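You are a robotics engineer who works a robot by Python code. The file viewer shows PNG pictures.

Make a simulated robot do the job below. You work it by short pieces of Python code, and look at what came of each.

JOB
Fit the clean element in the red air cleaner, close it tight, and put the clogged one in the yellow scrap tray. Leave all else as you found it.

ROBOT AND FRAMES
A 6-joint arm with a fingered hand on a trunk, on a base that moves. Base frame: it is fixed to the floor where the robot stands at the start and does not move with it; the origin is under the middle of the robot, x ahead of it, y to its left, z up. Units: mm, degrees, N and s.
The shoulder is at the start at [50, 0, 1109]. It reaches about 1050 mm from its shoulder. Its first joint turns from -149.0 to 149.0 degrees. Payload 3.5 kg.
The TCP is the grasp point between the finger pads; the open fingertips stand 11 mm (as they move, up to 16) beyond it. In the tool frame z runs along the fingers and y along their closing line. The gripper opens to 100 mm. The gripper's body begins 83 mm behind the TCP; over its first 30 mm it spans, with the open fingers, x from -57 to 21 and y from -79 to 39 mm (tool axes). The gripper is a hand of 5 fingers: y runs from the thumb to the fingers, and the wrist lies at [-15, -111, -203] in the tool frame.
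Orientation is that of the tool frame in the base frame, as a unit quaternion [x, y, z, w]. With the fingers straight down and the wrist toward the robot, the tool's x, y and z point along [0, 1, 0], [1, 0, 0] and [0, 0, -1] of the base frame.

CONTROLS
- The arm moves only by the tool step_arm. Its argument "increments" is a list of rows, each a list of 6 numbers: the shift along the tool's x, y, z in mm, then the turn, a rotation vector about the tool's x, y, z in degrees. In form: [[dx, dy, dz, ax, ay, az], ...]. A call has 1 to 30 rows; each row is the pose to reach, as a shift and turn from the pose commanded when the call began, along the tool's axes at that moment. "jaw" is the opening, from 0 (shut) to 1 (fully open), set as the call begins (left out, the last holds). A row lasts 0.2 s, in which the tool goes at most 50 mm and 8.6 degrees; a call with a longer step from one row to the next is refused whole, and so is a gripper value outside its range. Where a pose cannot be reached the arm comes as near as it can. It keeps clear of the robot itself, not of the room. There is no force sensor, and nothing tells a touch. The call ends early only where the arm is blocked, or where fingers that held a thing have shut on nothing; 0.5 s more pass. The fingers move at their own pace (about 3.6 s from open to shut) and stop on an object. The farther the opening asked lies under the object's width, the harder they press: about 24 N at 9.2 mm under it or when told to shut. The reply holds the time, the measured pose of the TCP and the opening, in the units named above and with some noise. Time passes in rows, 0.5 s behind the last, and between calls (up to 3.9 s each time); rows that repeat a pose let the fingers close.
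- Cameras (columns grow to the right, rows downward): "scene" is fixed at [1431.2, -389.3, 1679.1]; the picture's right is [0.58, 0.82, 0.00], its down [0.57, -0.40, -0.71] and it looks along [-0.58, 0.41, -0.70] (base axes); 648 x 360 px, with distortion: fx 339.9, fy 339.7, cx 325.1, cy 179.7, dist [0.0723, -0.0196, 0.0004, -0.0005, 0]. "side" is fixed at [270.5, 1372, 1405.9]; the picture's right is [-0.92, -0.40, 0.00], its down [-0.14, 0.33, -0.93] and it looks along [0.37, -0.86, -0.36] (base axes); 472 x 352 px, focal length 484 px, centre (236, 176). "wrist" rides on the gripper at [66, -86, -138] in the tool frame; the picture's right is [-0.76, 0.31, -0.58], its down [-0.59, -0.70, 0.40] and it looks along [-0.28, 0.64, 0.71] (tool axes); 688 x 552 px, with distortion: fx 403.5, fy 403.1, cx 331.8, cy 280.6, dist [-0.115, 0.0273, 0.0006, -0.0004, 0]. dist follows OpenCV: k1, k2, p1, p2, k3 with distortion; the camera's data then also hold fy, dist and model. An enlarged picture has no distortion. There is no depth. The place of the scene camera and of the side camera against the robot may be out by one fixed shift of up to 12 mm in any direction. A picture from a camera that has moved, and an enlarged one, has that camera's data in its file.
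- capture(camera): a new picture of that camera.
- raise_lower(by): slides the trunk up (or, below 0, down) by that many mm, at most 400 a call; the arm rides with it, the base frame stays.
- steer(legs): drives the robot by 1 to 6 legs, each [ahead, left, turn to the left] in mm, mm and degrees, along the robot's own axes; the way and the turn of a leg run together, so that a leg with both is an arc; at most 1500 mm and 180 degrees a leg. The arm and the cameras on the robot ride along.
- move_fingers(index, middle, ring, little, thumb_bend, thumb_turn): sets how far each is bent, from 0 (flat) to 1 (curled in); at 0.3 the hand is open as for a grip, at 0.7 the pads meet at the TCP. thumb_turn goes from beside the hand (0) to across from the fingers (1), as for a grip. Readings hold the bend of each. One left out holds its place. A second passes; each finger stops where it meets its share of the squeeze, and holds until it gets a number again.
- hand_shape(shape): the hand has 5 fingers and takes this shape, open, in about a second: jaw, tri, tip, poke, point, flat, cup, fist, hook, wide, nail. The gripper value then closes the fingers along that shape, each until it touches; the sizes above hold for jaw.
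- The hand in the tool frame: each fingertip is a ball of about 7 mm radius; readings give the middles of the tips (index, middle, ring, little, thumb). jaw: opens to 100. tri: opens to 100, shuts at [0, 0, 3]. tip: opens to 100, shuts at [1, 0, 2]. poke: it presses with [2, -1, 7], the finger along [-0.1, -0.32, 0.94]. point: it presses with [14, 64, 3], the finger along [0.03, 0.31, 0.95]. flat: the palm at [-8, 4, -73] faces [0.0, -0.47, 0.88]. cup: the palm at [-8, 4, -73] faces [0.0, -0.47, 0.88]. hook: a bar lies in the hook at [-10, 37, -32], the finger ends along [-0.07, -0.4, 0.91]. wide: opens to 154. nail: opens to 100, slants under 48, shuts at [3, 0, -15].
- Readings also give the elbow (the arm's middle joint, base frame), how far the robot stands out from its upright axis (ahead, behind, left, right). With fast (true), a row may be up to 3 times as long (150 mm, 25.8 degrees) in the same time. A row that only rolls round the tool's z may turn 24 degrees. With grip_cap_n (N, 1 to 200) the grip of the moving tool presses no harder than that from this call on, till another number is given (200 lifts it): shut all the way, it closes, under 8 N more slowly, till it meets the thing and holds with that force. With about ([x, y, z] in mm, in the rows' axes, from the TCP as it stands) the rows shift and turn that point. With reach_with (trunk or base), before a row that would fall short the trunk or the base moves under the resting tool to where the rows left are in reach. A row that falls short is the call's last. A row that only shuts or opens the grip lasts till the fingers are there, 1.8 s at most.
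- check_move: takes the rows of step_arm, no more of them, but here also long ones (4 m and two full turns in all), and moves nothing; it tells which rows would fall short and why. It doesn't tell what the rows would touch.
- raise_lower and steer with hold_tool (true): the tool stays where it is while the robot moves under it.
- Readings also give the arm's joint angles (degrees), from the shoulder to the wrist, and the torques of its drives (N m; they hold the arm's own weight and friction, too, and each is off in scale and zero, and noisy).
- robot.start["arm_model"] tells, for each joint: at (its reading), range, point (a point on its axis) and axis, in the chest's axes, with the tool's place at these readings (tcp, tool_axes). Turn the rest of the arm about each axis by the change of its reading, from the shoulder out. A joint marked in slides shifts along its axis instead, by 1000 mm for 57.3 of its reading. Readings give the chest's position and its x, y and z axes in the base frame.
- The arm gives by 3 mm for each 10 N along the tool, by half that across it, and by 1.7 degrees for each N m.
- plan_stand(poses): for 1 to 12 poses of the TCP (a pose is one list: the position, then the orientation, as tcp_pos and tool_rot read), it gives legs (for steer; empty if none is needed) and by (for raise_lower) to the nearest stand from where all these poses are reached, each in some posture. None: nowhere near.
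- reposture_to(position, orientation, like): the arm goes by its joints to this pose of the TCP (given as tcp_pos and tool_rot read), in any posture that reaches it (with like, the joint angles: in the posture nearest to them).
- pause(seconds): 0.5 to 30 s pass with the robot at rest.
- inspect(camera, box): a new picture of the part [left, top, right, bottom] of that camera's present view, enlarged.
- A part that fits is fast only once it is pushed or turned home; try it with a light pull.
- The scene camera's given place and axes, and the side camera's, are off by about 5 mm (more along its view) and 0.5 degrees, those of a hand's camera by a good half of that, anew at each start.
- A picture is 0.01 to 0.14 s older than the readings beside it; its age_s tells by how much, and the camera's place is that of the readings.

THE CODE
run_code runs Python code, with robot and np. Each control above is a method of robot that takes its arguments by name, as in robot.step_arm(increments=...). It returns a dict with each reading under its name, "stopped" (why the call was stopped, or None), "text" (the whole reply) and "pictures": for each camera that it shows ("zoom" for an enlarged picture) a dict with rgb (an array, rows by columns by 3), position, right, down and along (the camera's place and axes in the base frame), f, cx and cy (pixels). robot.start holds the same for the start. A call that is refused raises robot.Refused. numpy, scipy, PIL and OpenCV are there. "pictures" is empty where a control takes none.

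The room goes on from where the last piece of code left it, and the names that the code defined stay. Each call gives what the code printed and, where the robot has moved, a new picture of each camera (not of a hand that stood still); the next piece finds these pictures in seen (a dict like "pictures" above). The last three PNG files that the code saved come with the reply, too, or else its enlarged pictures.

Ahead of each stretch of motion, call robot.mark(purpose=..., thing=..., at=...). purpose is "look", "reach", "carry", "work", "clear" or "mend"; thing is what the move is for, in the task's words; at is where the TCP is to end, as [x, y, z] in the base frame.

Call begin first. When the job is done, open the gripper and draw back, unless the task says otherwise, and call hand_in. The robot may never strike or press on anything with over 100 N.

Request:
begin()

```text
The code runs in /workdir/runs/start0.
t: 0.0
tcp_pos: [697.7, -317.9, 1122.2]
tool_rot: [0.707, 0.707, 0.0, -0.001]
opening: 100.2
shape: jaw
bend: [0.3, 0.3, 0.3, 0.3, 0.3, 0.98]
fingertips: [[5.8, 54.9, 0.2], [-11.1, 57.0, 3.9], [-28.0, 57.3, -0.1], [-43.1, 53.4, -21.0], [0.1, -58.5, 2.9]]
joint angles: [31.7, 108.9, 0.0, 10.8, 19.0, -77.0, -30.7]
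joint torques: [-0.17, 15.74, -0.38, 8.15, 0.52, 0.77, -0.03]
elbow: [509.1, -281.7, 1291.4]
trunk travel left (down, up): [-604.0, 106.0]
robot x, y, heading: [4.9, -0.3, -0.1]
stands out: [769.0, 310.0, 310.0, 383.0]
chest position: [-0.7, -0.2, 1108.6]
chest axes: [[1.0, 0.0, 0.0006], [0.0, 1.0, 0.0001], [-0.0006, -0.0001, 1.0]]
at 0 s; pictures: scene, wrist, side
```

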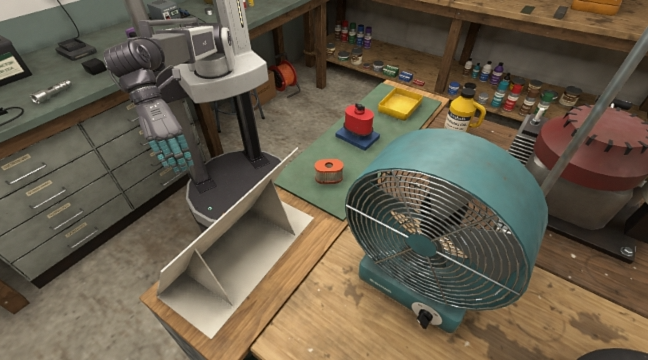

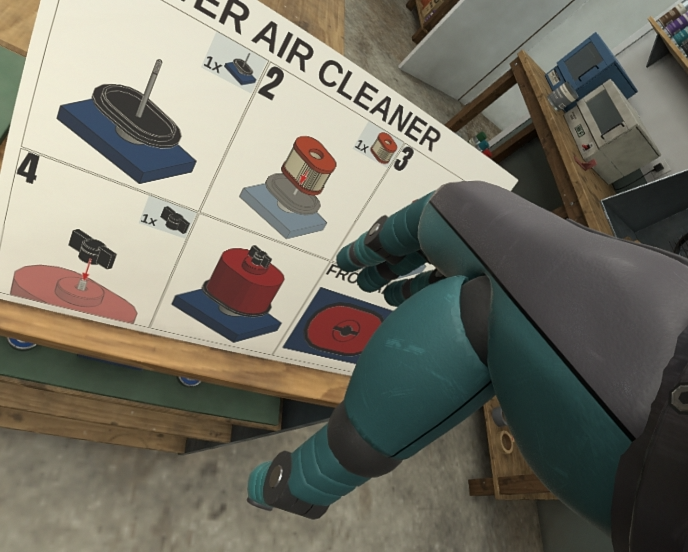

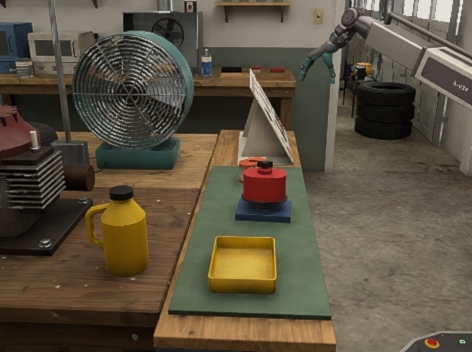

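```python
from PIL import Image
print(robot.start.keys())
print(robot.start['arm_model'])
for k,v in robot.start['pictures'].items():
    print(k,{a:b for a,b in v.items() if a!='rgb'})
def sv(p,name): Image.fromarray(p['rgb']).save(name)
a=robot.inspect(camera='scene',box=[300,80,430,200]); z1=a['pictures']['zoom']; print({a:b for a,b in z1.items() if a!='rgb'}, z1['rgb'].shape)
b=robot.inspect(camera='side',box=[215,140,315,230]); z2=b['pictures']['zoom']
c=robot.inspect(camera='wrist',box=[0,0,460,370]); z3=c['pictures']['zoom']
sv(z1,'a.png');sv(z2,'b.png');sv(z3,'c.png')
```

```text
dict_keys(['stopped', 'text', 't', 'tcp_pos', 'tool_rot', 'opening', 'shape', 'bend', 'fingertips', 'joint angles', 'joint torques', 'elbow', 'trunk travel left (down, up)', 'robot x, y, heading', 'stands out', 'chest position', 'chest axes', 'pictures', 'arm_model'])
{'at': [31.74, 108.91, 0.0, 10.79, 18.97, -76.97, -30.72], 'range': [[-147.0, 147.0], [38.0, 138.0], [0.0, 0.0], [0.0, 19.0], [-164.0, 164.0], [-115.0, 115.0], [-172.0, 172.0]], 'point': [[50.6, 0.1, -129.7], [50.7, 0.1, 0.3], [340.4, -179.1, 116.8], [508.0, -282.8, 184.2], [508.0, -282.8, 184.2], [588.5, -332.5, 216.5], [627.6, -332.5, 164.6]], 'axis': [[-0.0006, -0.0001, -1.0], [-0.5261, -0.8504, 0.0004], [0.0, 0.0, 0.0], [0.8047, -0.4977, 0.3236], [0.8047, -0.4977, 0.3236], [-0.4082, -0.8597, -0.3072], [0.6013, 0.0, -0.799]], 'slides': [False, False, False, True, False, False, False], 'tcp': [699.6, -317.5, 13.5], 'tool_axes': [[0.0, 1.0, 0.0], [1.0, 0.0, -0.0006], [-0.0006, 0.0, -1.0]]}
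scene {'position': array([1431.2, -389.3, 1679.1]), 'right': array([0.5772, 0.8166, 0.    ]), 'down': array([ 0.5726, -0.4047, -0.713 ]), 'along': array([-0.5823,  0.4115, -0.7012]), 'f': 339.9, 'cx': 325.1, 'cy': 179.7, 'fy': 339.7, 'dist': array([ 0.0723, -0.0196,  0.0004, -0.0005,  0.    ]), 'model': 'radial', 'age_s': 0.08}
wrist {'position': array([ 611.1, -251.5, 1261.1]), 'right': array([ 0.3075, -0.7575,  0.5758]), 'down': array([-0.7013, -0.5894, -0.401 ]), 'along': array([ 0.6432, -0.2805, -0.7125]), 'f': 403.5, 'cx': 331.8, 'cy': 280.6, 'fy': 403.1, 'dist': array([-0.115 ,  0.0273,  0.0006, -0.0004,  0.    ]), 'model': 'radial', 'age_s': 0.03}
side {'position': array([ 270.5, 1372. , 1405.9]), 'right': array([-0.9181, -0.3963,  0.    ]), 'down': array([-0.1411,  0.3269, -0.9345]), 'along': array([ 0.3703, -0.8579, -0.3561]), 'f': 483.6, 'cx': 236.0, 'cy': 176.0, 'age_s': 0.048}
{'position': array([1431.2, -389.3, 1679.1]), 'right': array([0.5772, 0.8166, 0.    ]), 'down': array([ 0.5726, -0.4047, -0.713 ]), 'along': array([-0.5823,  0.4115, -0.7012]), 'f': 1022.4, 'cx': 204.8, 'cy': 298.2, 'age_s': 0.08} (359, 648, 3)
at 0 s; pictures: a.png, b.png, c.png
```

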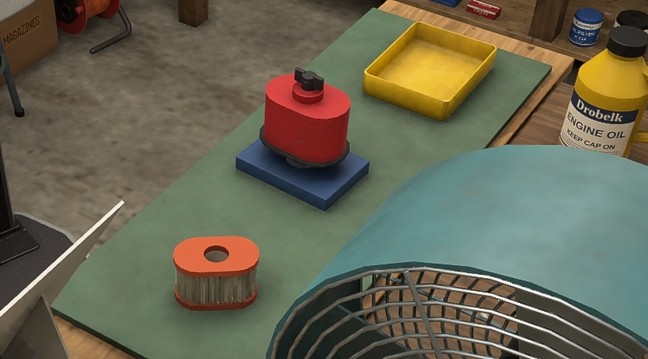

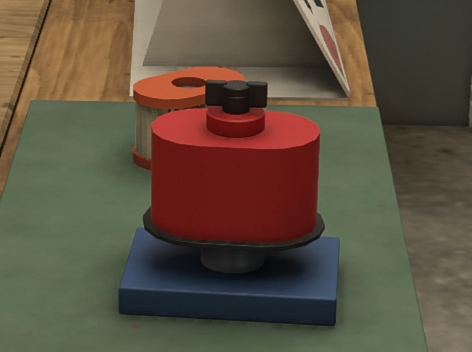

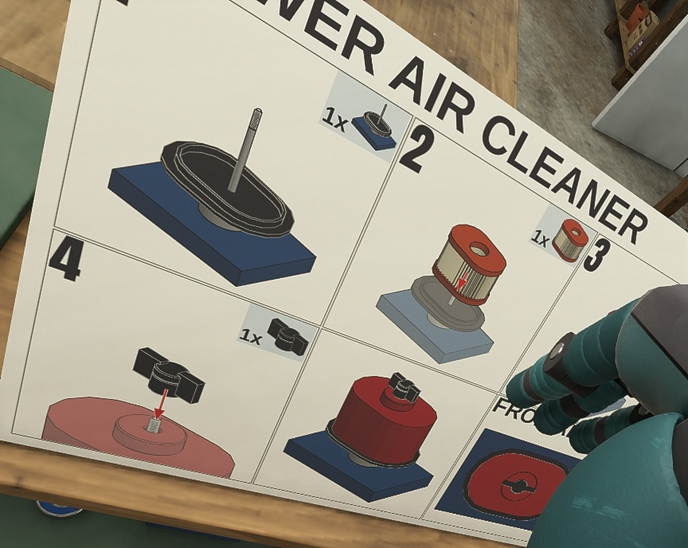

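```python
import cv2
from scipy.spatial.transform import Rotation as Rot
def ray(p,u,v):
    if 'dist' in p and p.get('dist') is not None:
        K=np.array([[p['f'],0,p['cx']],[0,p.get('fy',p['f']),p['cy']],[0,0,1]])
        x,y=cv2.undistortPointsIter(np.array([[[u,v]]],float),K,np.array(p['dist']),None,None,(3,100,1e-9))[0,0]
    else:
        x,y=(u-p['cx'])/p['f'],(v-p['cy'])/p['f']
    d=np.array(p['along'])+x*np.array(p['right'])+y*np.array(p['down'])
    return np.array(p['position'],float),d/np.linalg.norm(d)
def proj(p,X):
    X=np.atleast_2d(X)-np.array(p['position'])
    z=X@p['along'];x=X@p['right']/z;y=X@p['down']/z
    if 'dist' in p and p.get('dist') is not None:
        k1,k2,p1,p2,k3=p['dist'];r2=x*x+y*y;s=1+k1*r2+k2*r2*r2+k3*r2**3
        x,y=x*s+2*p1*x*y+p2*(r2+2*x*x),y*s+p1*(r2+2*y*y)+2*p2*x*y
    return np.stack([p['cx']+p['f']*x,p['cy']+p.get('fy',p['f'])*y],1)
def onz(p,u,v,z):
    o,d=ray(p,u,v);return o+d*(z-o[2])/d[2]
def tri(*obs):
    A=np.zeros((3,3));b=np.zeros(3);R=[]
    for p,u,v in obs:
        o,d=ray(p,u,v);M=np.eye(3)-np.outer(d,d);A+=M;b+=M@o;R.append((o,M))
    X=np.linalg.solve(A,b)
    return X,[round(float(np.linalg.norm(M@(X-o))),1) for o,M in R]
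def up(p,name,s=2):
    im=Image.fromarray(p['rgb']); im.resize((im.width*s,im.height*s),Image.BICUBIC).save(name)
def zoom(cam,box): return robot.inspect(camera=cam,box=box)['pictures']['zoom']
np.set_printoptions(precision=2,suppress=True)
s1=zoom('scene',[310,97,410,153]); s2=zoom('scene',[285,147,375,197]); d1=zoom('side',[224,152,316,226])
up(s1,'a.png');up(s2,'b.png');up(d1,'c.png')
```

```text
at 0 s; pictures: a.png, b.png, c.png
```

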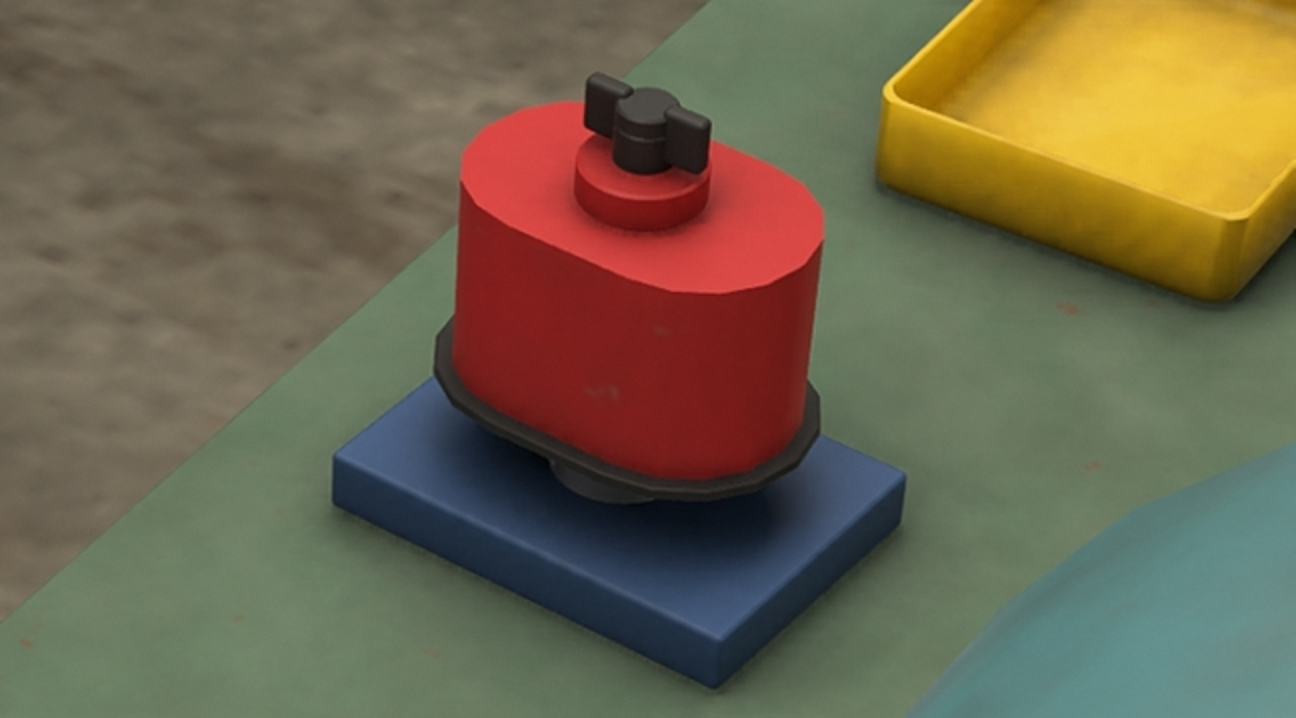

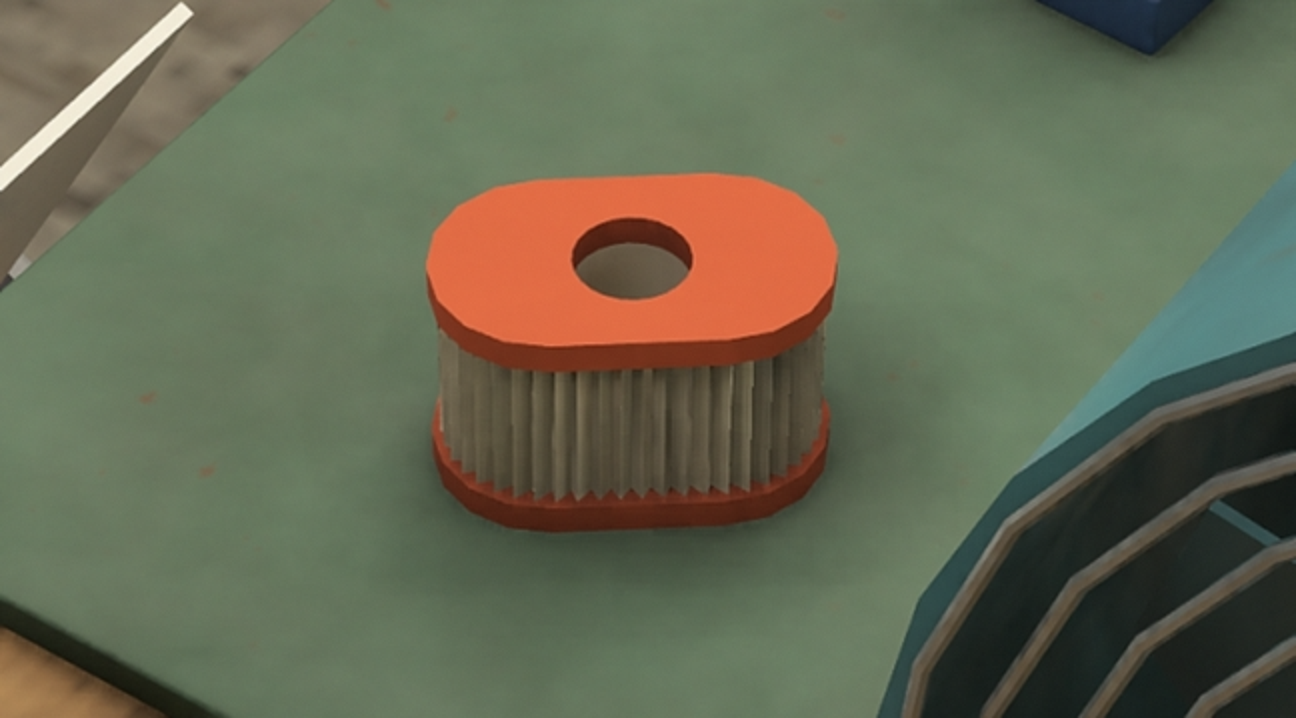

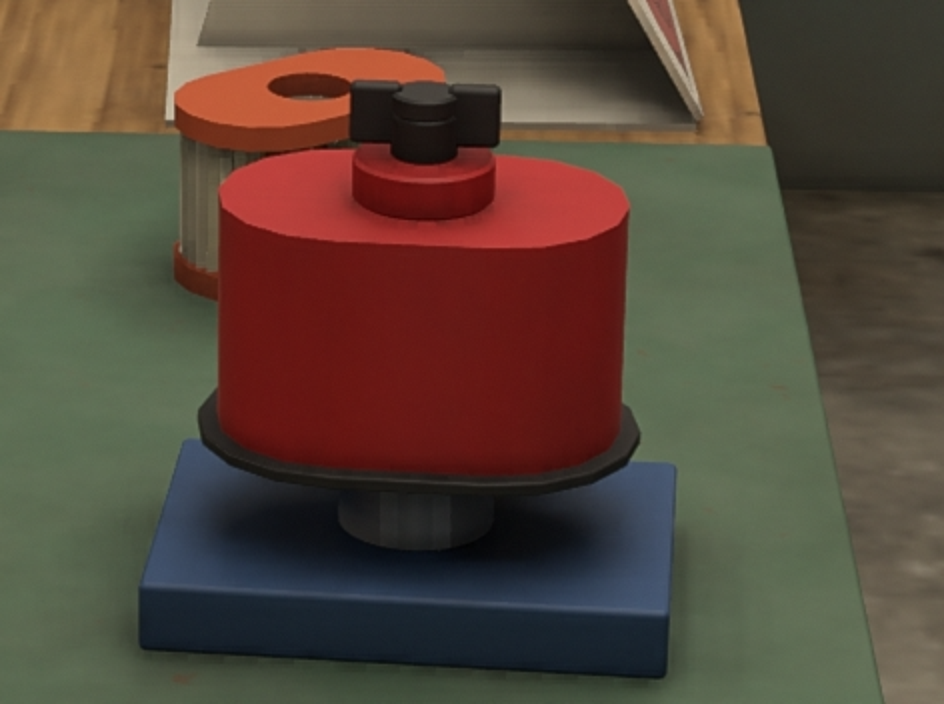

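```python
def T(*obs): return tri(*[(p,u/2,v/2) for p,u,v in obs])
print('nut top',T((s1,648,103),(d1,425,94)))
print('wing +x top end',T((s1,707,119),(d1,351,84)))
print('wing -x top end',T((s1,591,76),(d1,501,88)))
print('elem hole',T((s2,632,258),(d1,311,86)))
# base top corners
print('base +x+y',T((s1,906,474),(d1,140,587)))
print('base +x-y',T((s1,719,641),(d1,184,440)))
print('base -x-y',T((s1,333,456),(d1,677,464)))
print('base +x+y bottom',T((s1,901,522),(d1,140,648)))
S=robot.start['pictures']
print('tray',tri((z1,446,99),(S['side'],214,236.5)))
print('tray',tri((z1,362,71),(S['side'],275,238)))
print('tray',tri((z1,498,46),(S['side'],207,277)))
print('tray',tri((z1,416,21),(S['side'],277,280)))
print('mat',tri((z1,551,67),(S['side'],169,311)))
print('mat',tri((z1,375,8),(S['side'],331,316)))
print('mat',tri((z1,51,309),(d1,771/2,147/2)))
```

```text
nut top (array([ 646.62,  318.21, 1018.04]), [1.5, 1.5])
wing +x top end (array([ 664.69,  324.12, 1020.13]), [1.5, 1.5])
wing -x top end (array([ 628.62,  311.94, 1019.98]), [1.1, 1.1])
elem hole (array([764.18,  97.97, 933.72]), [0.7, 0.7])
base +x+y (array([699.43, 383.19, 896.07]), [0.3, 0.3])
base +x-y (array([726.82, 288.68, 895.1 ]), [0.5, 0.5])
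base -x-y (array([595.37, 250.62, 895.71]), [1.0, 1.0])
base +x+y bottom (array([699.63, 383.36, 878.54]), [0.0, 0.0])
tray (array([677.24, 539.82, 915.1 ]), [3.7, 3.7])
tray (array([557.39, 494.52, 914.06]), [1.0, 1.0])
tray (array([621.62, 692.49, 916.85]), [0.1, 0.1])
tray (array([501.32, 648.44, 915.16]), [0.1, 0.1])
mat (array([663.87, 765.05, 878.66]), [2.3, 2.3])
mat (array([394.99, 668.82, 882.16]), [0.2, 0.2])
mat (array([665.57, -65.57, 869.34]), [6.4, 6.4])
at 0 s; pictures: none, as the robot has not moved
```

```python
h1=zoom('scene',[110,115,230,182]); h2=zoom('side',[280,30,360,90])
R0=Rot.from_quat(robot.start['tool_rot']).as_matrix();P0=np.array(robot.start['tcp_pos'])
tips=P0+np.array(robot.start['fingertips'])@R0.T
def draw(p,name,pts=None,lines=None,s=2,rad=None):
    im=cv2.resize(np.ascontiguousarray(p['rgb']),None,fx=s,fy=s,interpolation=cv2.INTER_CUBIC)
    if pts is not None:
        for X in np.atleast_2d(pts):
            u,v=proj(p,X)[0]*s
            r=3 if rad is None else rad*p['f']*s/((X-p['position'])@p['along'])
            cv2.circle(im,(int(round(u*16)),int(round(v*16))),int(r*16),(255,255,0),1,cv2.LINE_AA,4)
    for L in (lines or []):
        q=np.round(proj(p,L)*s*16).astype(np.int32)
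        cv2.polylines(im,[q],False,(0,255,255),1,cv2.LINE_AA,4)
    Image.fromarray(im).save(name)
draw(h1,'a.png',tips,rad=7);draw(h2,'b.png',tips,rad=7);draw(S['wrist'],'c.png',tips,rad=7)
```

```text
at 0 s; pictures: a.png, b.png, c.png
```

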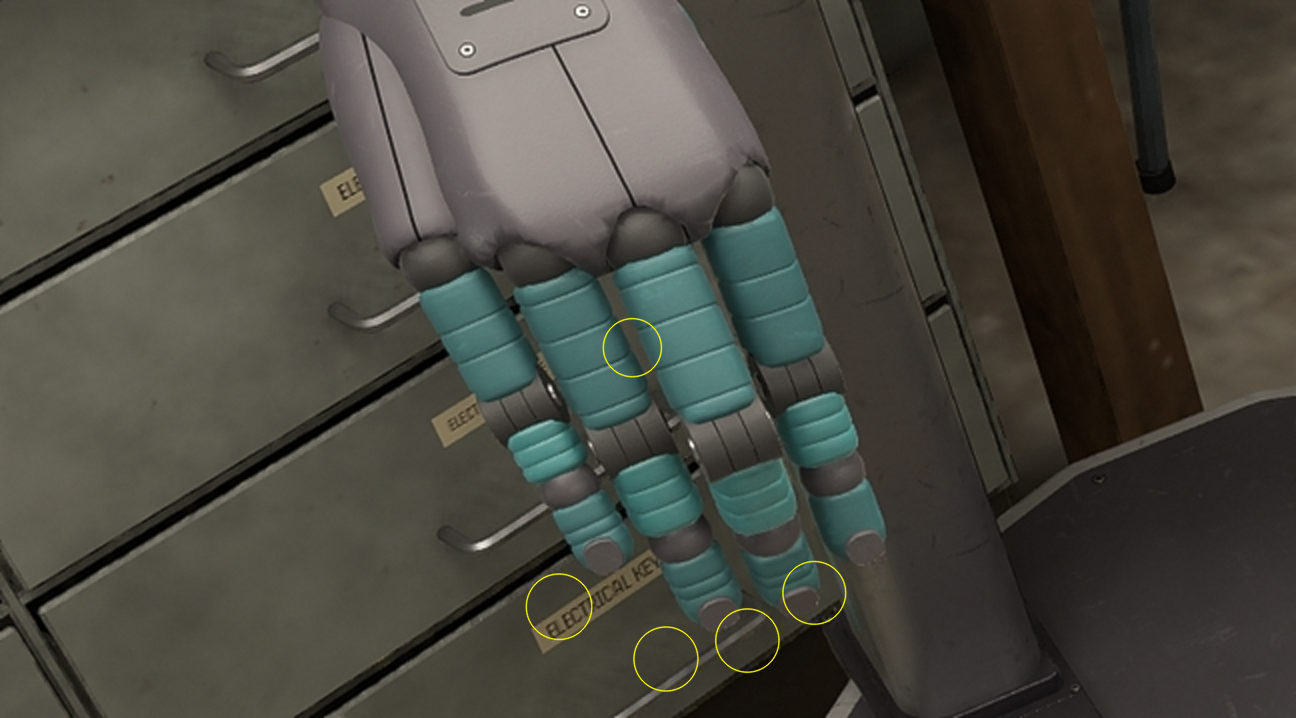

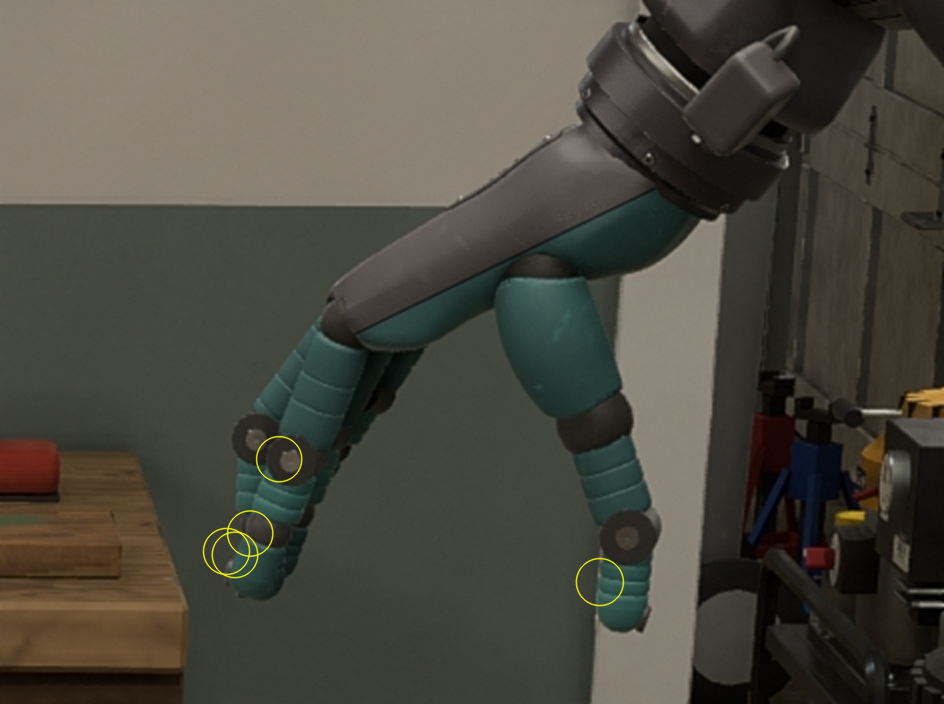

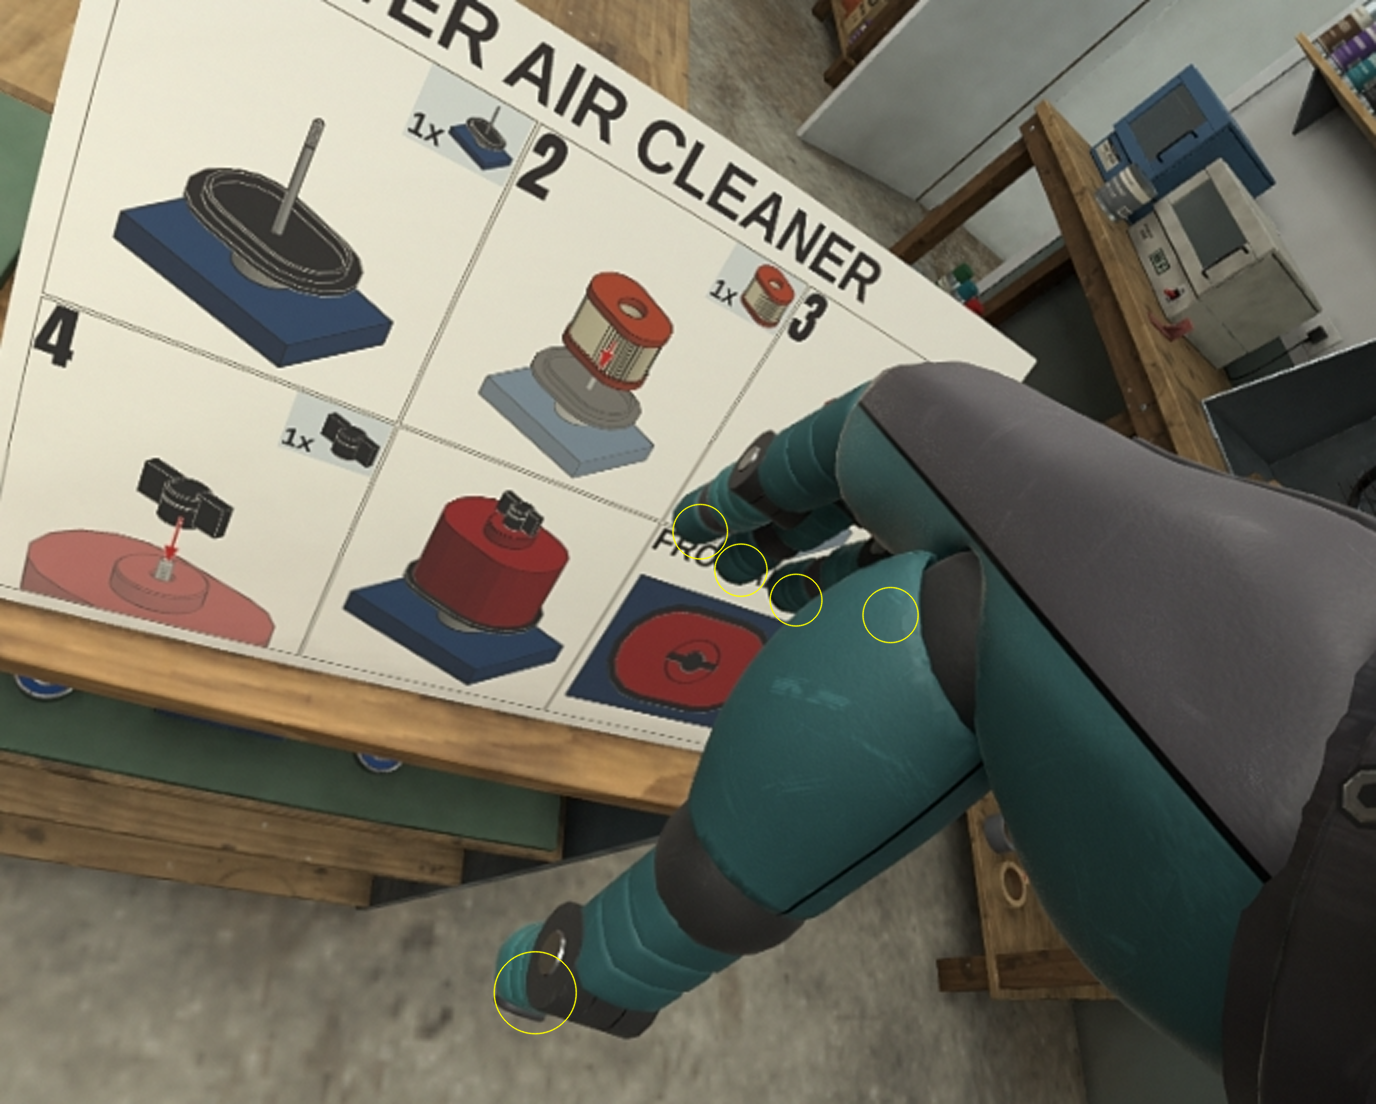

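```python
from scipy.optimize import least_squares
AM=robot.start['arm_model']
def fk(q,cp=np.array(robot.start['chest position']),ca=np.array(robot.start['chest axes'])):
    R=np.eye(3);t=np.zeros(3)
    for i in range(7):
        ax=np.array(AM['axis'][i]);d=q[i]-AM['at'][i]
        if np.linalg.norm(ax)<.5: continue
        ax=ax/np.linalg.norm(ax)
        if AM['slides'][i]: Ri=np.eye(3);ti=ax*d*1000/57.296
        else:
            Ri=Rot.from_rotvec(ax*np.radians(d)).as_matrix();pt=np.array(AM['point'][i]);ti=pt-Ri@pt
        t=R@ti+t;R=R@Ri
    return cp+ca.T@(R@np.array(AM['tcp'])+t), ca.T@R@np.array(AM['tool_axes']).T
def Rz(psi):
    c,s=np.cos(np.radians(psi)),np.sin(np.radians(psi))
    return np.array([[-s,c,0],[c,s,0],[0,0,-1.]]).T
def ik(P,R,q0,cp=np.array(robot.start['chest position'])):
    def f(q):
        p,r=fk(q,cp);return np.r_[p-P,200*Rot.from_matrix(r@R.T).as_rotvec(),q[2]]
    return least_squares(f,q0).x
q0=np.array(AM['at'])
for dz in (0,):
  for sg in (-1,1):
    q=q0.copy();q[0]=-28;q[4]=0;q[6]=0
    for k in range(0,140,15):
        q=ik(np.array([650,305,1010.]),Rz(19+sg*k),q,np.array(robot.start['chest position'])+[0,0,dz]);print(dz,19+sg*k,q)
for nm,P,ps in [('tray',[592,582,930],-74),('tray',[592,582,930],-50),('el',[767,85,915],-35),('hi',[650,305,1100],-74),('hi',[650,305,1100],106),('cover',[600,425,920],-74)]:
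    q=ik(np.array(P,float),Rz(ps),np.array([-30,100,0,10,-30 if ps>20 else 30,-90,60 if ps>20 else -60]));print(nm,ps,q)
print('card',tri((S['scene'],298,149),(S['side'],251,72)),tri((S['scene'],313,217),(S['side'],238,165)))
```

```text
0 19 [-27.01 100.52  -0.     5.18  -5.35 -63.88   8.77]
0 4 [-29.95 100.43  -0.     5.45 -16.59 -67.19  27.83]
0 -11 [-32.56 100.2   -0.     6.2  -25.66 -73.26  45.09]
0 -26 [-34.6   99.86  -0.     7.36 -32.05 -81.11  60.31]
0 -41 [-35.93  99.46  -0.     8.81 -35.89 -89.81  73.91]
0 -56 [-36.52  99.05   0.    10.42 -37.46 -98.72  86.51]
0 -71 [ -36.42   98.67   -0.     12.08  -36.99 -107.35   98.77]
0 -86 [ -35.72   98.34    0.     13.67  -34.52 -115.38  111.3 ]
0 -101 [ -34.52   98.06   -0.     15.09  -29.99 -122.47  124.67]
0 -116 [ -32.95   97.84   -0.     16.28  -23.3  -128.28  139.37]
0 19 [-27.01 100.52  -0.     5.18  -5.35 -63.88   8.77]
0 34 [-24.06 100.44   0.     5.43   6.64 -63.99 -10.89]
0 49 [-21.43 100.2   -0.     6.17  17.56 -67.44 -29.56]
0 64 [-19.37  99.86   0.     7.31  26.18 -73.42 -46.23]
0 79 [-18.02  99.47  -0.     8.75  32.2  -80.98 -60.85]
0 94 [-17.4   99.06  -0.    10.36  35.84 -89.31 -73.89]
0 109 [-17.48  98.68  -0.    12.02  37.39 -97.82 -85.96]
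0 124 [ -18.16   98.34   -0.     13.61   37.07 -106.16  -97.69]
0 139 [ -19.34   98.06   -0.     15.04   34.92 -114.   -109.64]
0 154 [ -20.9    97.84    0.     16.24   30.87 -121.07 -122.37]
tray -74 [ -54.04   91.64    0.     21.    -31.03 -113.16  121.09]
tray -50 [ -55.09   91.73   -0.     18.47  -36.21 -100.4   101.12]
el -35 [-12.48  90.83  -0.     8.73 -28.87 -66.71  53.34]
hi -74 [ -36.32  105.75   -0.     13.49  -38.4  -114.69   96.55]
hi 106 [ -17.41  106.02    0.     12.8    37.94 -101.89  -79.11]
cover -74 [ -46.28   91.11    0.     14.36  -33.25 -108.58  114.36]
card (array([ 856.29,  -76.71, 1158.21]), [14.1, 14.1]) (array([868.37, -34.9 , 863.64]), [2.1, 2.1])
at 0 s; pictures: none, as the robot has not moved
```

```python
def meas(n=8):
    rs=[robot.capture(camera='side') for _ in range(n)]
    P=np.array([r['tcp_pos'] for r in rs]);Q=Rot.from_quat([r['tool_rot'] for r in rs]).mean()
    ft=np.mean([r['fingertips'] for r in rs],0)
    return dict(P=P.mean(0),sd=P.std(0),R=Q.as_matrix(),ft=ft,op=np.mean([r['opening'] for r in rs]),tq=np.mean([r['joint torques'] for r in rs],0),q=np.mean([r['joint angles'] for r in rs],0),t=rs[-1]['t'])
m=meas();print(m)
CP=m['P'].copy();CR=m['R'].copy()
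def psi_of(R): return np.degrees(np.arctan2(R[1,1],R[0,1]))
def rows_for(poses):
    return [list(map(float,np.r_[CR.T@(np.array(P)-CP),np.degrees(Rot.from_matrix(CR.T@R).as_rotvec())])) for P,R in poses]
def brief(r):
    R=Rot.from_quat(r['tool_rot']).as_matrix()
    print('t',r['t'],'tcp',r['tcp_pos'],'psi %.1f'%psi_of(R),'z',R[:,2].round(3).tolist(),'| cmd',CP,'%.1f'%psi_of(CR),'open',r['opening'],'stopped',r['stopped'])
def send(poses,**kw):
    global CP,CR,last
    for i in range(0,len(poses),30):
        ch=poses[i:i+30]
        last=robot.step_arm(increments=rows_for(ch),**kw)
        CP,CR=np.array(ch[-1][0],float),ch[-1][1]
        brief(last)
        if last['stopped']: print(last['text']);raise RuntimeError('stopped')
    return last
def path(wps,v=40,w=7.5,blend=25,acc=15):
    # wps: [x,y,z,psi]; rounded corners, eased ends
    W=[np.r_[CP,psi_of(CR)]]+[np.array(x,float) for x in wps]
    pts=[W[0]]
    for i in range(1,len(W)-1):
        a,b,c=W[i-1],W[i],W[i+1]
        fa=min(.5,blend/max(np.linalg.norm((a-b)[:3]),1e-6));fc=min(.5,blend/max(np.linalg.norm((c-b)[:3]),1e-6))
        p0,p2=b+(a-b)*fa,b+(c-b)*fc
        pts+=[(1-t)**2*p0+2*t*(1-t)*b+t*t*p2 for t in np.linspace(0,1,12)]
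    pts=np.array(pts+[W[-1]]);d=np.diff(pts,axis=0)
    s=np.r_[0,np.cumsum(np.maximum(np.linalg.norm(d[:,:3],axis=1),abs(d[:,3])*v/w)+1e-9)]
    n=1
    while True:
        st=np.array([min(v,acc*(k+.6),acc*(n-k-.4)) for k in range(n)])
        if st.sum()>=s[-1]: break
        n+=1
    ss=np.cumsum(st)/st.sum()*s[-1]
    out=np.stack([np.interp(ss,s,pts[:,k]) for k in range(4)],1)
    return [(o[:3],Rz(o[3])) for o in out]
ps=path([[665,-60,1120,-25],[650,305,1095,-71.3],[650,305,1058,-71.3]],v=45)
print(len(ps),robot.check_move(increments=rows_for(ps))['text'])
robot.mark(purpose='reach',thing='wing nut of the red air cleaner',at=[650,305,1018])
r=robot.hand_shape(shape='tri');print(r['fingertips'])
send(ps,jaw=0.42);print(last['text'])
```

```text
Traceback (most recent call last):
  File "code6", line 7, in <module>
    m=meas();print(m)
  File "code6", line 4, in meas
    P=np.array([r['tcp_pos'] for r in rs]);Q=Rot.from_quat([r['tool_rot'] for r in rs]).mean()
                ~^^^^^^^^^^^
KeyError: 'tcp_pos'
at 0 s; pictures: none, as the robot has not moved
```

```python
print([robot.capture(camera='wrist')['pictures']['wrist']['position'] for _ in range(4)])
CP=np.array(robot.start['tcp_pos']);CR=Rz(0)
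def psi_of(R): return np.degrees(np.arctan2(R[1,1],R[0,1]))
def rows_for(poses):
    return [list(map(float,np.r_[CR.T@(np.array(P)-CP),np.degrees(Rot.from_matrix(CR.T@R).as_rotvec())])) for P,R in poses]
def brief(r):
    R=Rot.from_quat(r['tool_rot']).as_matrix()
    print('t',r['t'],'tcp',r['tcp_pos'],'psi %.1f'%psi_of(R),'z',R[:,2].round(3).tolist(),'| cmd',CP,'%.1f'%psi_of(CR),'open',r['opening'],'stopped',r['stopped'])
def send(poses,**kw):
    global CP,CR,last
    for i in range(0,len(poses),30):
        ch=poses[i:i+30]
        last=robot.step_arm(increments=rows_for(ch),**kw)
        CP,CR=np.array(ch[-1][0],float),ch[-1][1]
        brief(last)
        if last['stopped']: print(last['text']);raise RuntimeError('stopped')
    return last
def path(wps,v=40,w=7.5,blend=25,acc=15):
    W=[np.r_[CP,psi_of(CR)]]+[np.array(x,float) for x in wps]
    pts=[W[0]]
    for i in range(1,len(W)-1):
        a,b,c=W[i-1],W[i],W[i+1]
        fa=min(.5,blend/max(np.linalg.norm((a-b)[:3]),1e-6));fc=min(.5,blend/max(np.linalg.norm((c-b)[:3]),1e-6))
        p0,p2=b+(a-b)*fa,b+(c-b)*fc
        pts+=[(1-t)**2*p0+2*t*(1-t)*b+t*t*p2 for t in np.linspace(0,1,12)]
    pts=np.array(pts+[W[-1]]);d=np.diff(pts,axis=0)
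    s=np.r_[0,np.cumsum(np.maximum(np.linalg.norm(d[:,:3],axis=1),abs(d[:,3])*v/w)+1e-9)]
    n=1
    while True:
        st=np.array([min(v,acc*(k+.6),acc*(n-k-.4)) for k in range(n)])
        if st.sum()>=s[-1]: break
        n+=1
    ss=np.cumsum(st)/st.sum()*s[-1]
    out=np.stack([np.interp(ss,s,pts[:,k]) for k in range(4)],1)
    return [(o[:3],Rz(o[3])) for o in out]
ps=path([[665,-60,1120,-25],[650,305,1095,-71.3],[650,305,1058,-71.3]],v=45)
print(len(ps),robot.check_move(increments=rows_for(ps))['text'])
robot.mark(purpose='reach',thing='wing nut of the red air cleaner',at=[650,305,1018])
r=robot.hand_shape(shape='tri');print(r['fingertips'])
send(ps,jaw=0.42);print(last['text'])
```

```text
[array([ 611.1, -251.5, 1261.1]), array([ 611.1, -251.5, 1261.1]), array([ 611.1, -251.5, 1261.1]), array([ 611.1, -251.5, 1261.1])]
18 every row is in reach
fingertips at the last pose, as now bent (base frame): [[674.0, 255.0, 1058.0], [659.0, 248.0, 1054.0], [643.0, 242.0, 1058.0], [627.0, 241.0, 1079.0], [633.0, 360.0, 1055.0]]
[[7.7, 55.3, 0.1], [-9.0, 57.0, 4.1], [-23.9, -14.9, -34.7], [-34.5, -13.4, -42.3], [0.1, -58.5, 2.9]]
t 5.7 tcp [652.7, 305.3, 1059.2] psi -71.2 z [-0.002, -0.002, -1.0] | cmd [ 650.  305. 1058.] -71.3 open 42.7 stopped None
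t: 5.7
tcp_pos: [652.7, 305.3, 1059.2]
tool_rot: [0.987, 0.163, -0.001, 0.001]
opening: 42.7
shape: tri
bend: [0.53, 0.53, 0.94, 0.96, 0.53, 1.0]
fingertips: [[9.0, 28.3, 4.3], [-9.4, 28.4, 5.0], [-23.8, -15.7, -41.8], [-32.4, -15.7, -48.6], [-0.1, -29.0, 3.0]]
joint angles: [-36.1, 102.6, 0.0, 12.7, -37.7, -110.5, 96.3]
joint torques: [0.22, 17.18, -1.08, 5.15, -0.53, -0.12, -0.12]
elbow: [523.3, 345.3, 1236.8]
joints allow a turn about the tool's z of: [0.0, -150.0]
trunk travel left (down, up): [-604.0, 106.0]
robot x, y, heading: [4.9, -0.3, -0.1]
stands out: [701.0, 310.0, 468.0, 310.0]
chest position: [-0.1, 2.3, 1108.0]
chest axes: [[1.0, 0.0, 0.0006], [0.0, 1.0, -0.0015], [-0.0006, 0.0015, 1.0]]
at 6 s; pictures: scene, wrist, side
```

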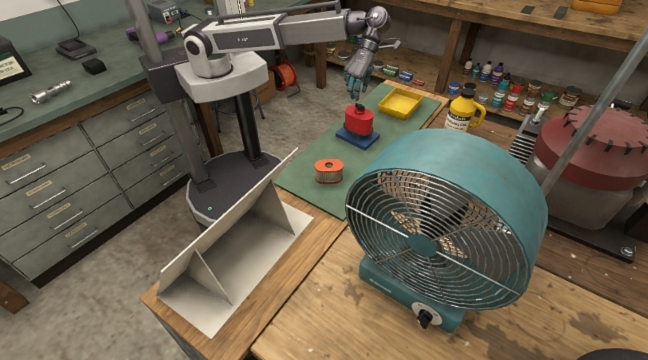

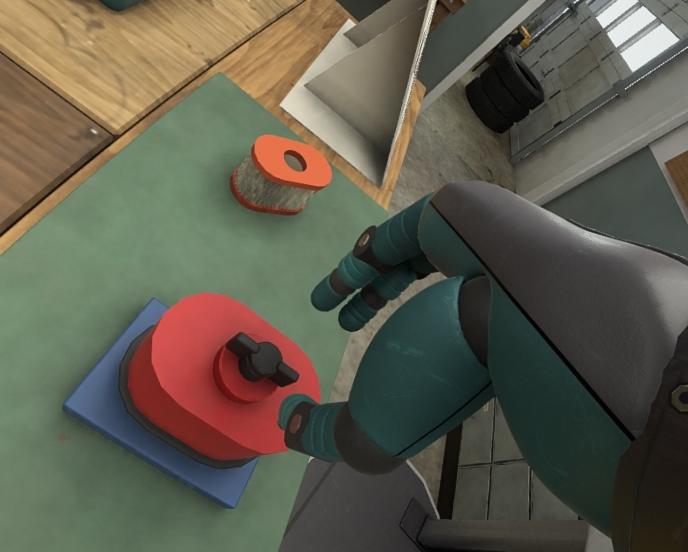

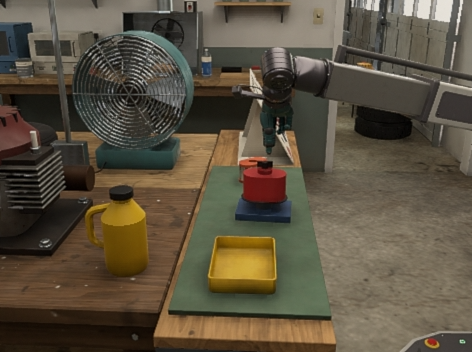

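```python
def pose(r): return np.array(r['tcp_pos']),Rot.from_quat(r['tool_rot']).as_matrix()
def tipsof(r):
    P,R=pose(r);return P+np.array(r['fingertips'])@R.T
r1=last;W1=seen['wrist']
h3=zoom('scene',[305,68,413,128]); h4=zoom('side',[230,125,310,185]); w1=zoom('wrist',[190,270,380,440])
tp=tipsof(last)[[0,1,4]]
draw(h3,'a.png',tp,rad=7);draw(h4,'b.png',tp,rad=7);draw(w1,'c.png',tp,rad=7)
print(tp, {a:b for a,b in w1.items() if a!='rgb'})
```

```text
[[ 670.31  281.39 1054.93]
 [ 652.92  275.37 1054.27]
 [ 643.28  332.72 1056.15]] {'position': array([ 686.8,  409.3, 1196.5]), 'right': array([-0.62, -0.53,  0.58]), 'down': array([-0.78,  0.48, -0.4 ]), 'along': array([-0.06, -0.7 , -0.71]), 'f': 1260.9, 'cx': 495.5, 'cy': 33.5, 'age_s': 0.033}
at 6 s; pictures: a.png, b.png, c.png
```

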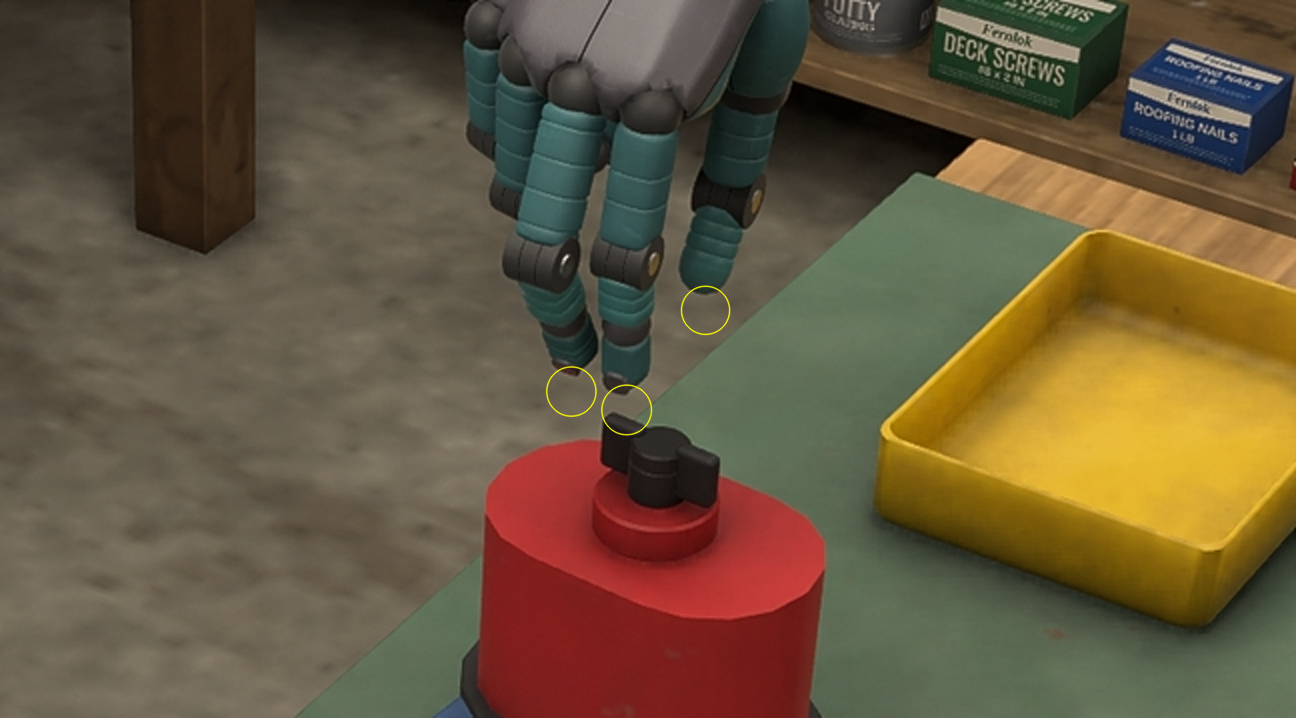

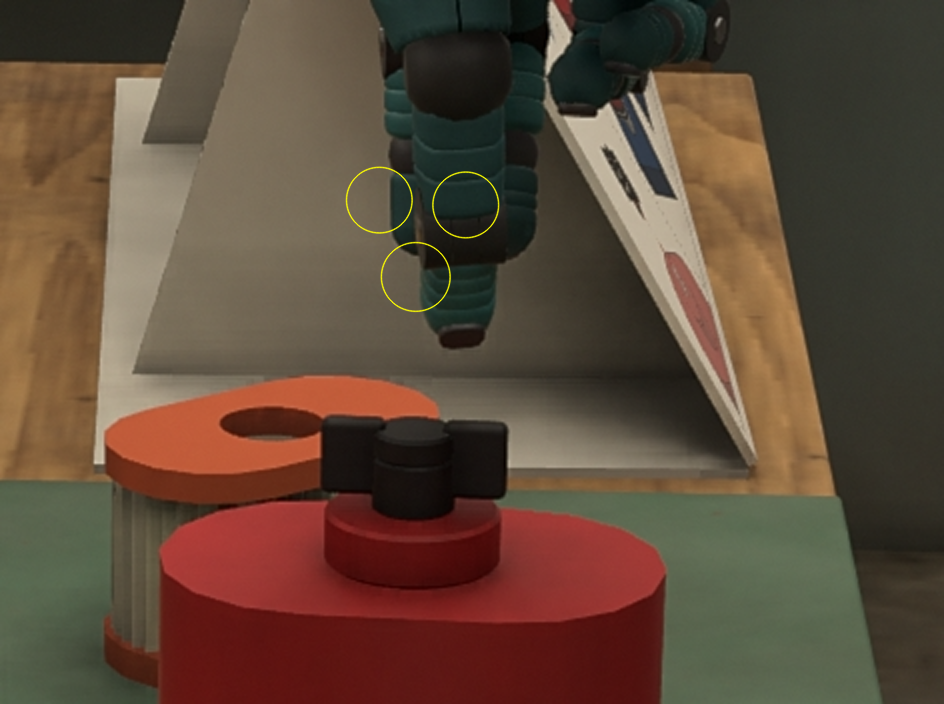

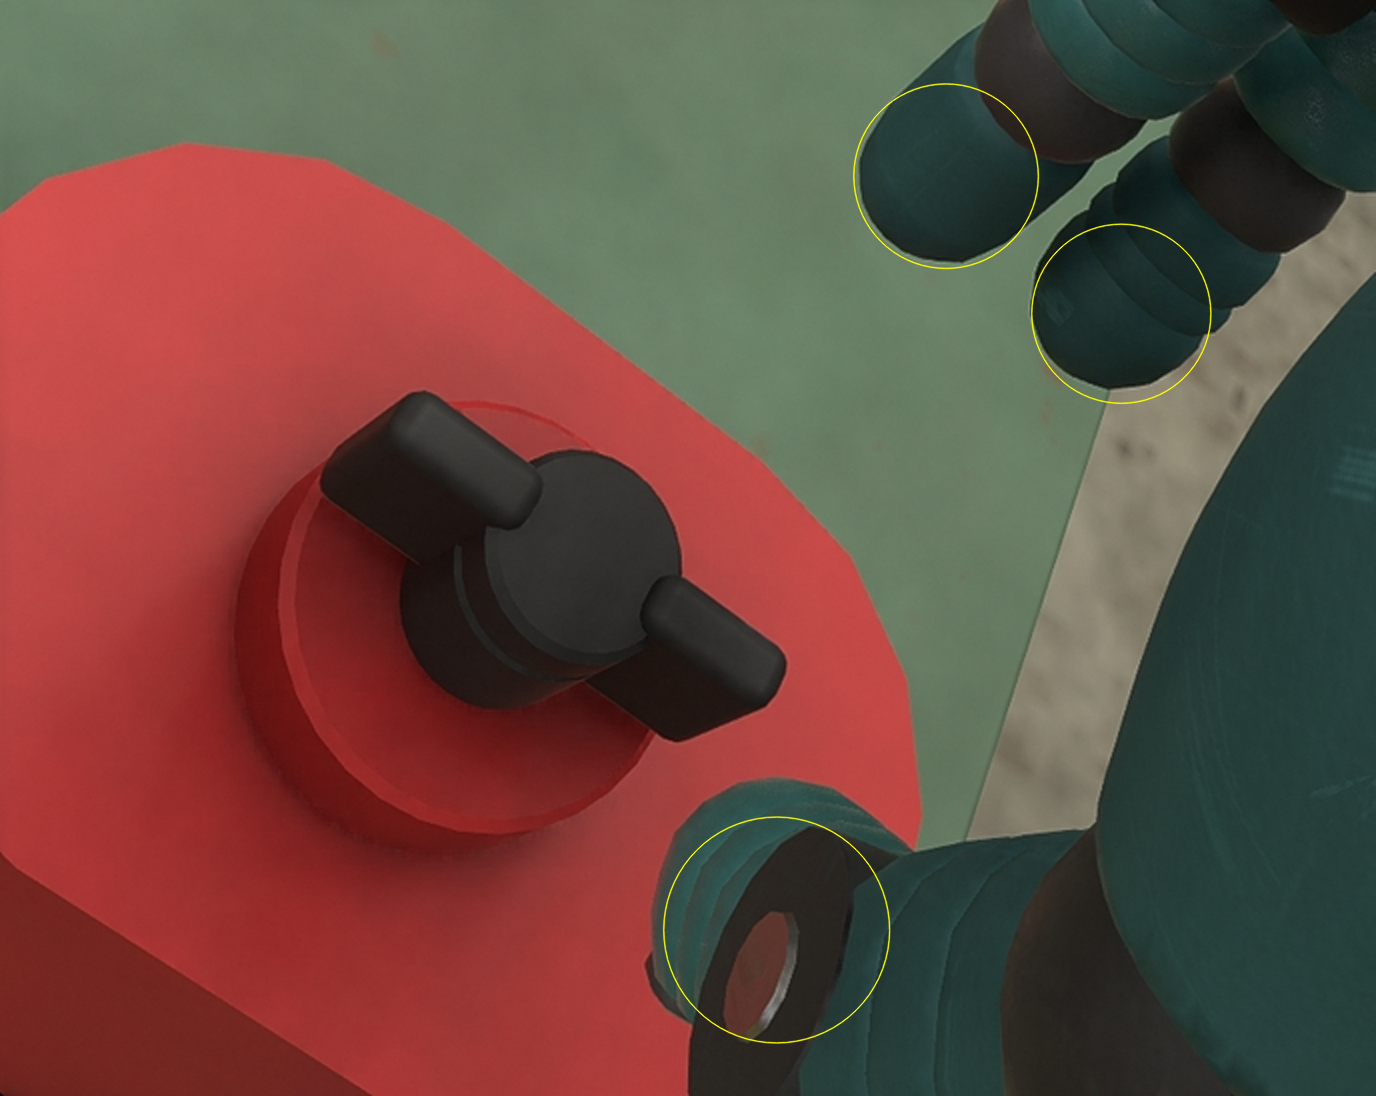

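```python
def shift_for(p,X,du,dv):
    sc=2*p['f']/((X-p['position'])@p['along']);return -(du*p['right']+dv*p['down'])/sc
OFF={'scene':shift_for(h3,tp.mean(0),0,-42.5),'side':shift_for(h4,tp.mean(0),41.5,26)}
print(OFF)
def C(p):
    q=dict(p)
    for k in OFF:
        if np.allclose(p['position'],S[k]['position']): q['position']=p['position']+OFF[k]
    return q
print('nut top',T((C(h3),661,442),(C(h4),413,433),(w1,588,553)), T((C(h3),661,442),(C(h4),413,433)))
print('base +x+y',T((C(s1),906,474),(C(d1),140,587),(W1,126,812)))
print('base +x-y',T((C(s1),719,641),(C(d1),184,440),(W1,306,594)))
print('base -x+y',T((C(d1),670,613),(W1,470,1017)))
print('elem hole',T((C(s2),632,258),(C(d1),311,86),(W1,590,321)))
a=onz(w1,410/2,415/2,1023);b=onz(w1,762/2,678/2,1023);print(a,b,np.degrees(np.arctan2(*(a-b)[[1,0]])))
a=onz(w1,450/2,222/2,996);b=onz(w1,762/2,459/2,996);print(a,b,np.degrees(np.arctan2(*(a-b)[[1,0]])))
w2=zoom('wrist',[50,280,340,515]);w3=zoom('wrist',[215,120,345,225]);up(w2,'a.png');up(w3,'b.png')
```

```text
{'scene': array([ 6.95, -4.91, -8.66]), 'side': array([8.76, 1.67, 5.1 ])}
nut top (array([ 662.75,  303.78, 1017.23]), [0.9, 1.0, 0.8]) (array([ 661.78,  305.  , 1016.96]), [0.5, 0.5])
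base +x+y (array([714.31, 370.29, 894.66]), [1.1, 1.1, 0.8])
base +x-y (array([741.98, 276.22, 894.49]), [1.2, 1.1, 1.1])
base -x+y (array([583.24, 330.  , 892.94]), [0.7, 0.7])
elem hole (array([779.1 ,  86.84, 934.18]), [0.5, 0.7, 0.9])
[ 681.23  310.97 1023.  ] [ 647.13  301.6  1023.  ] 15.368823190319992
[691.73 279.94 996.  ] [655.52 269.56 996.  ] 16.001587178179193
at 6 s; pictures: a.png, b.png
```

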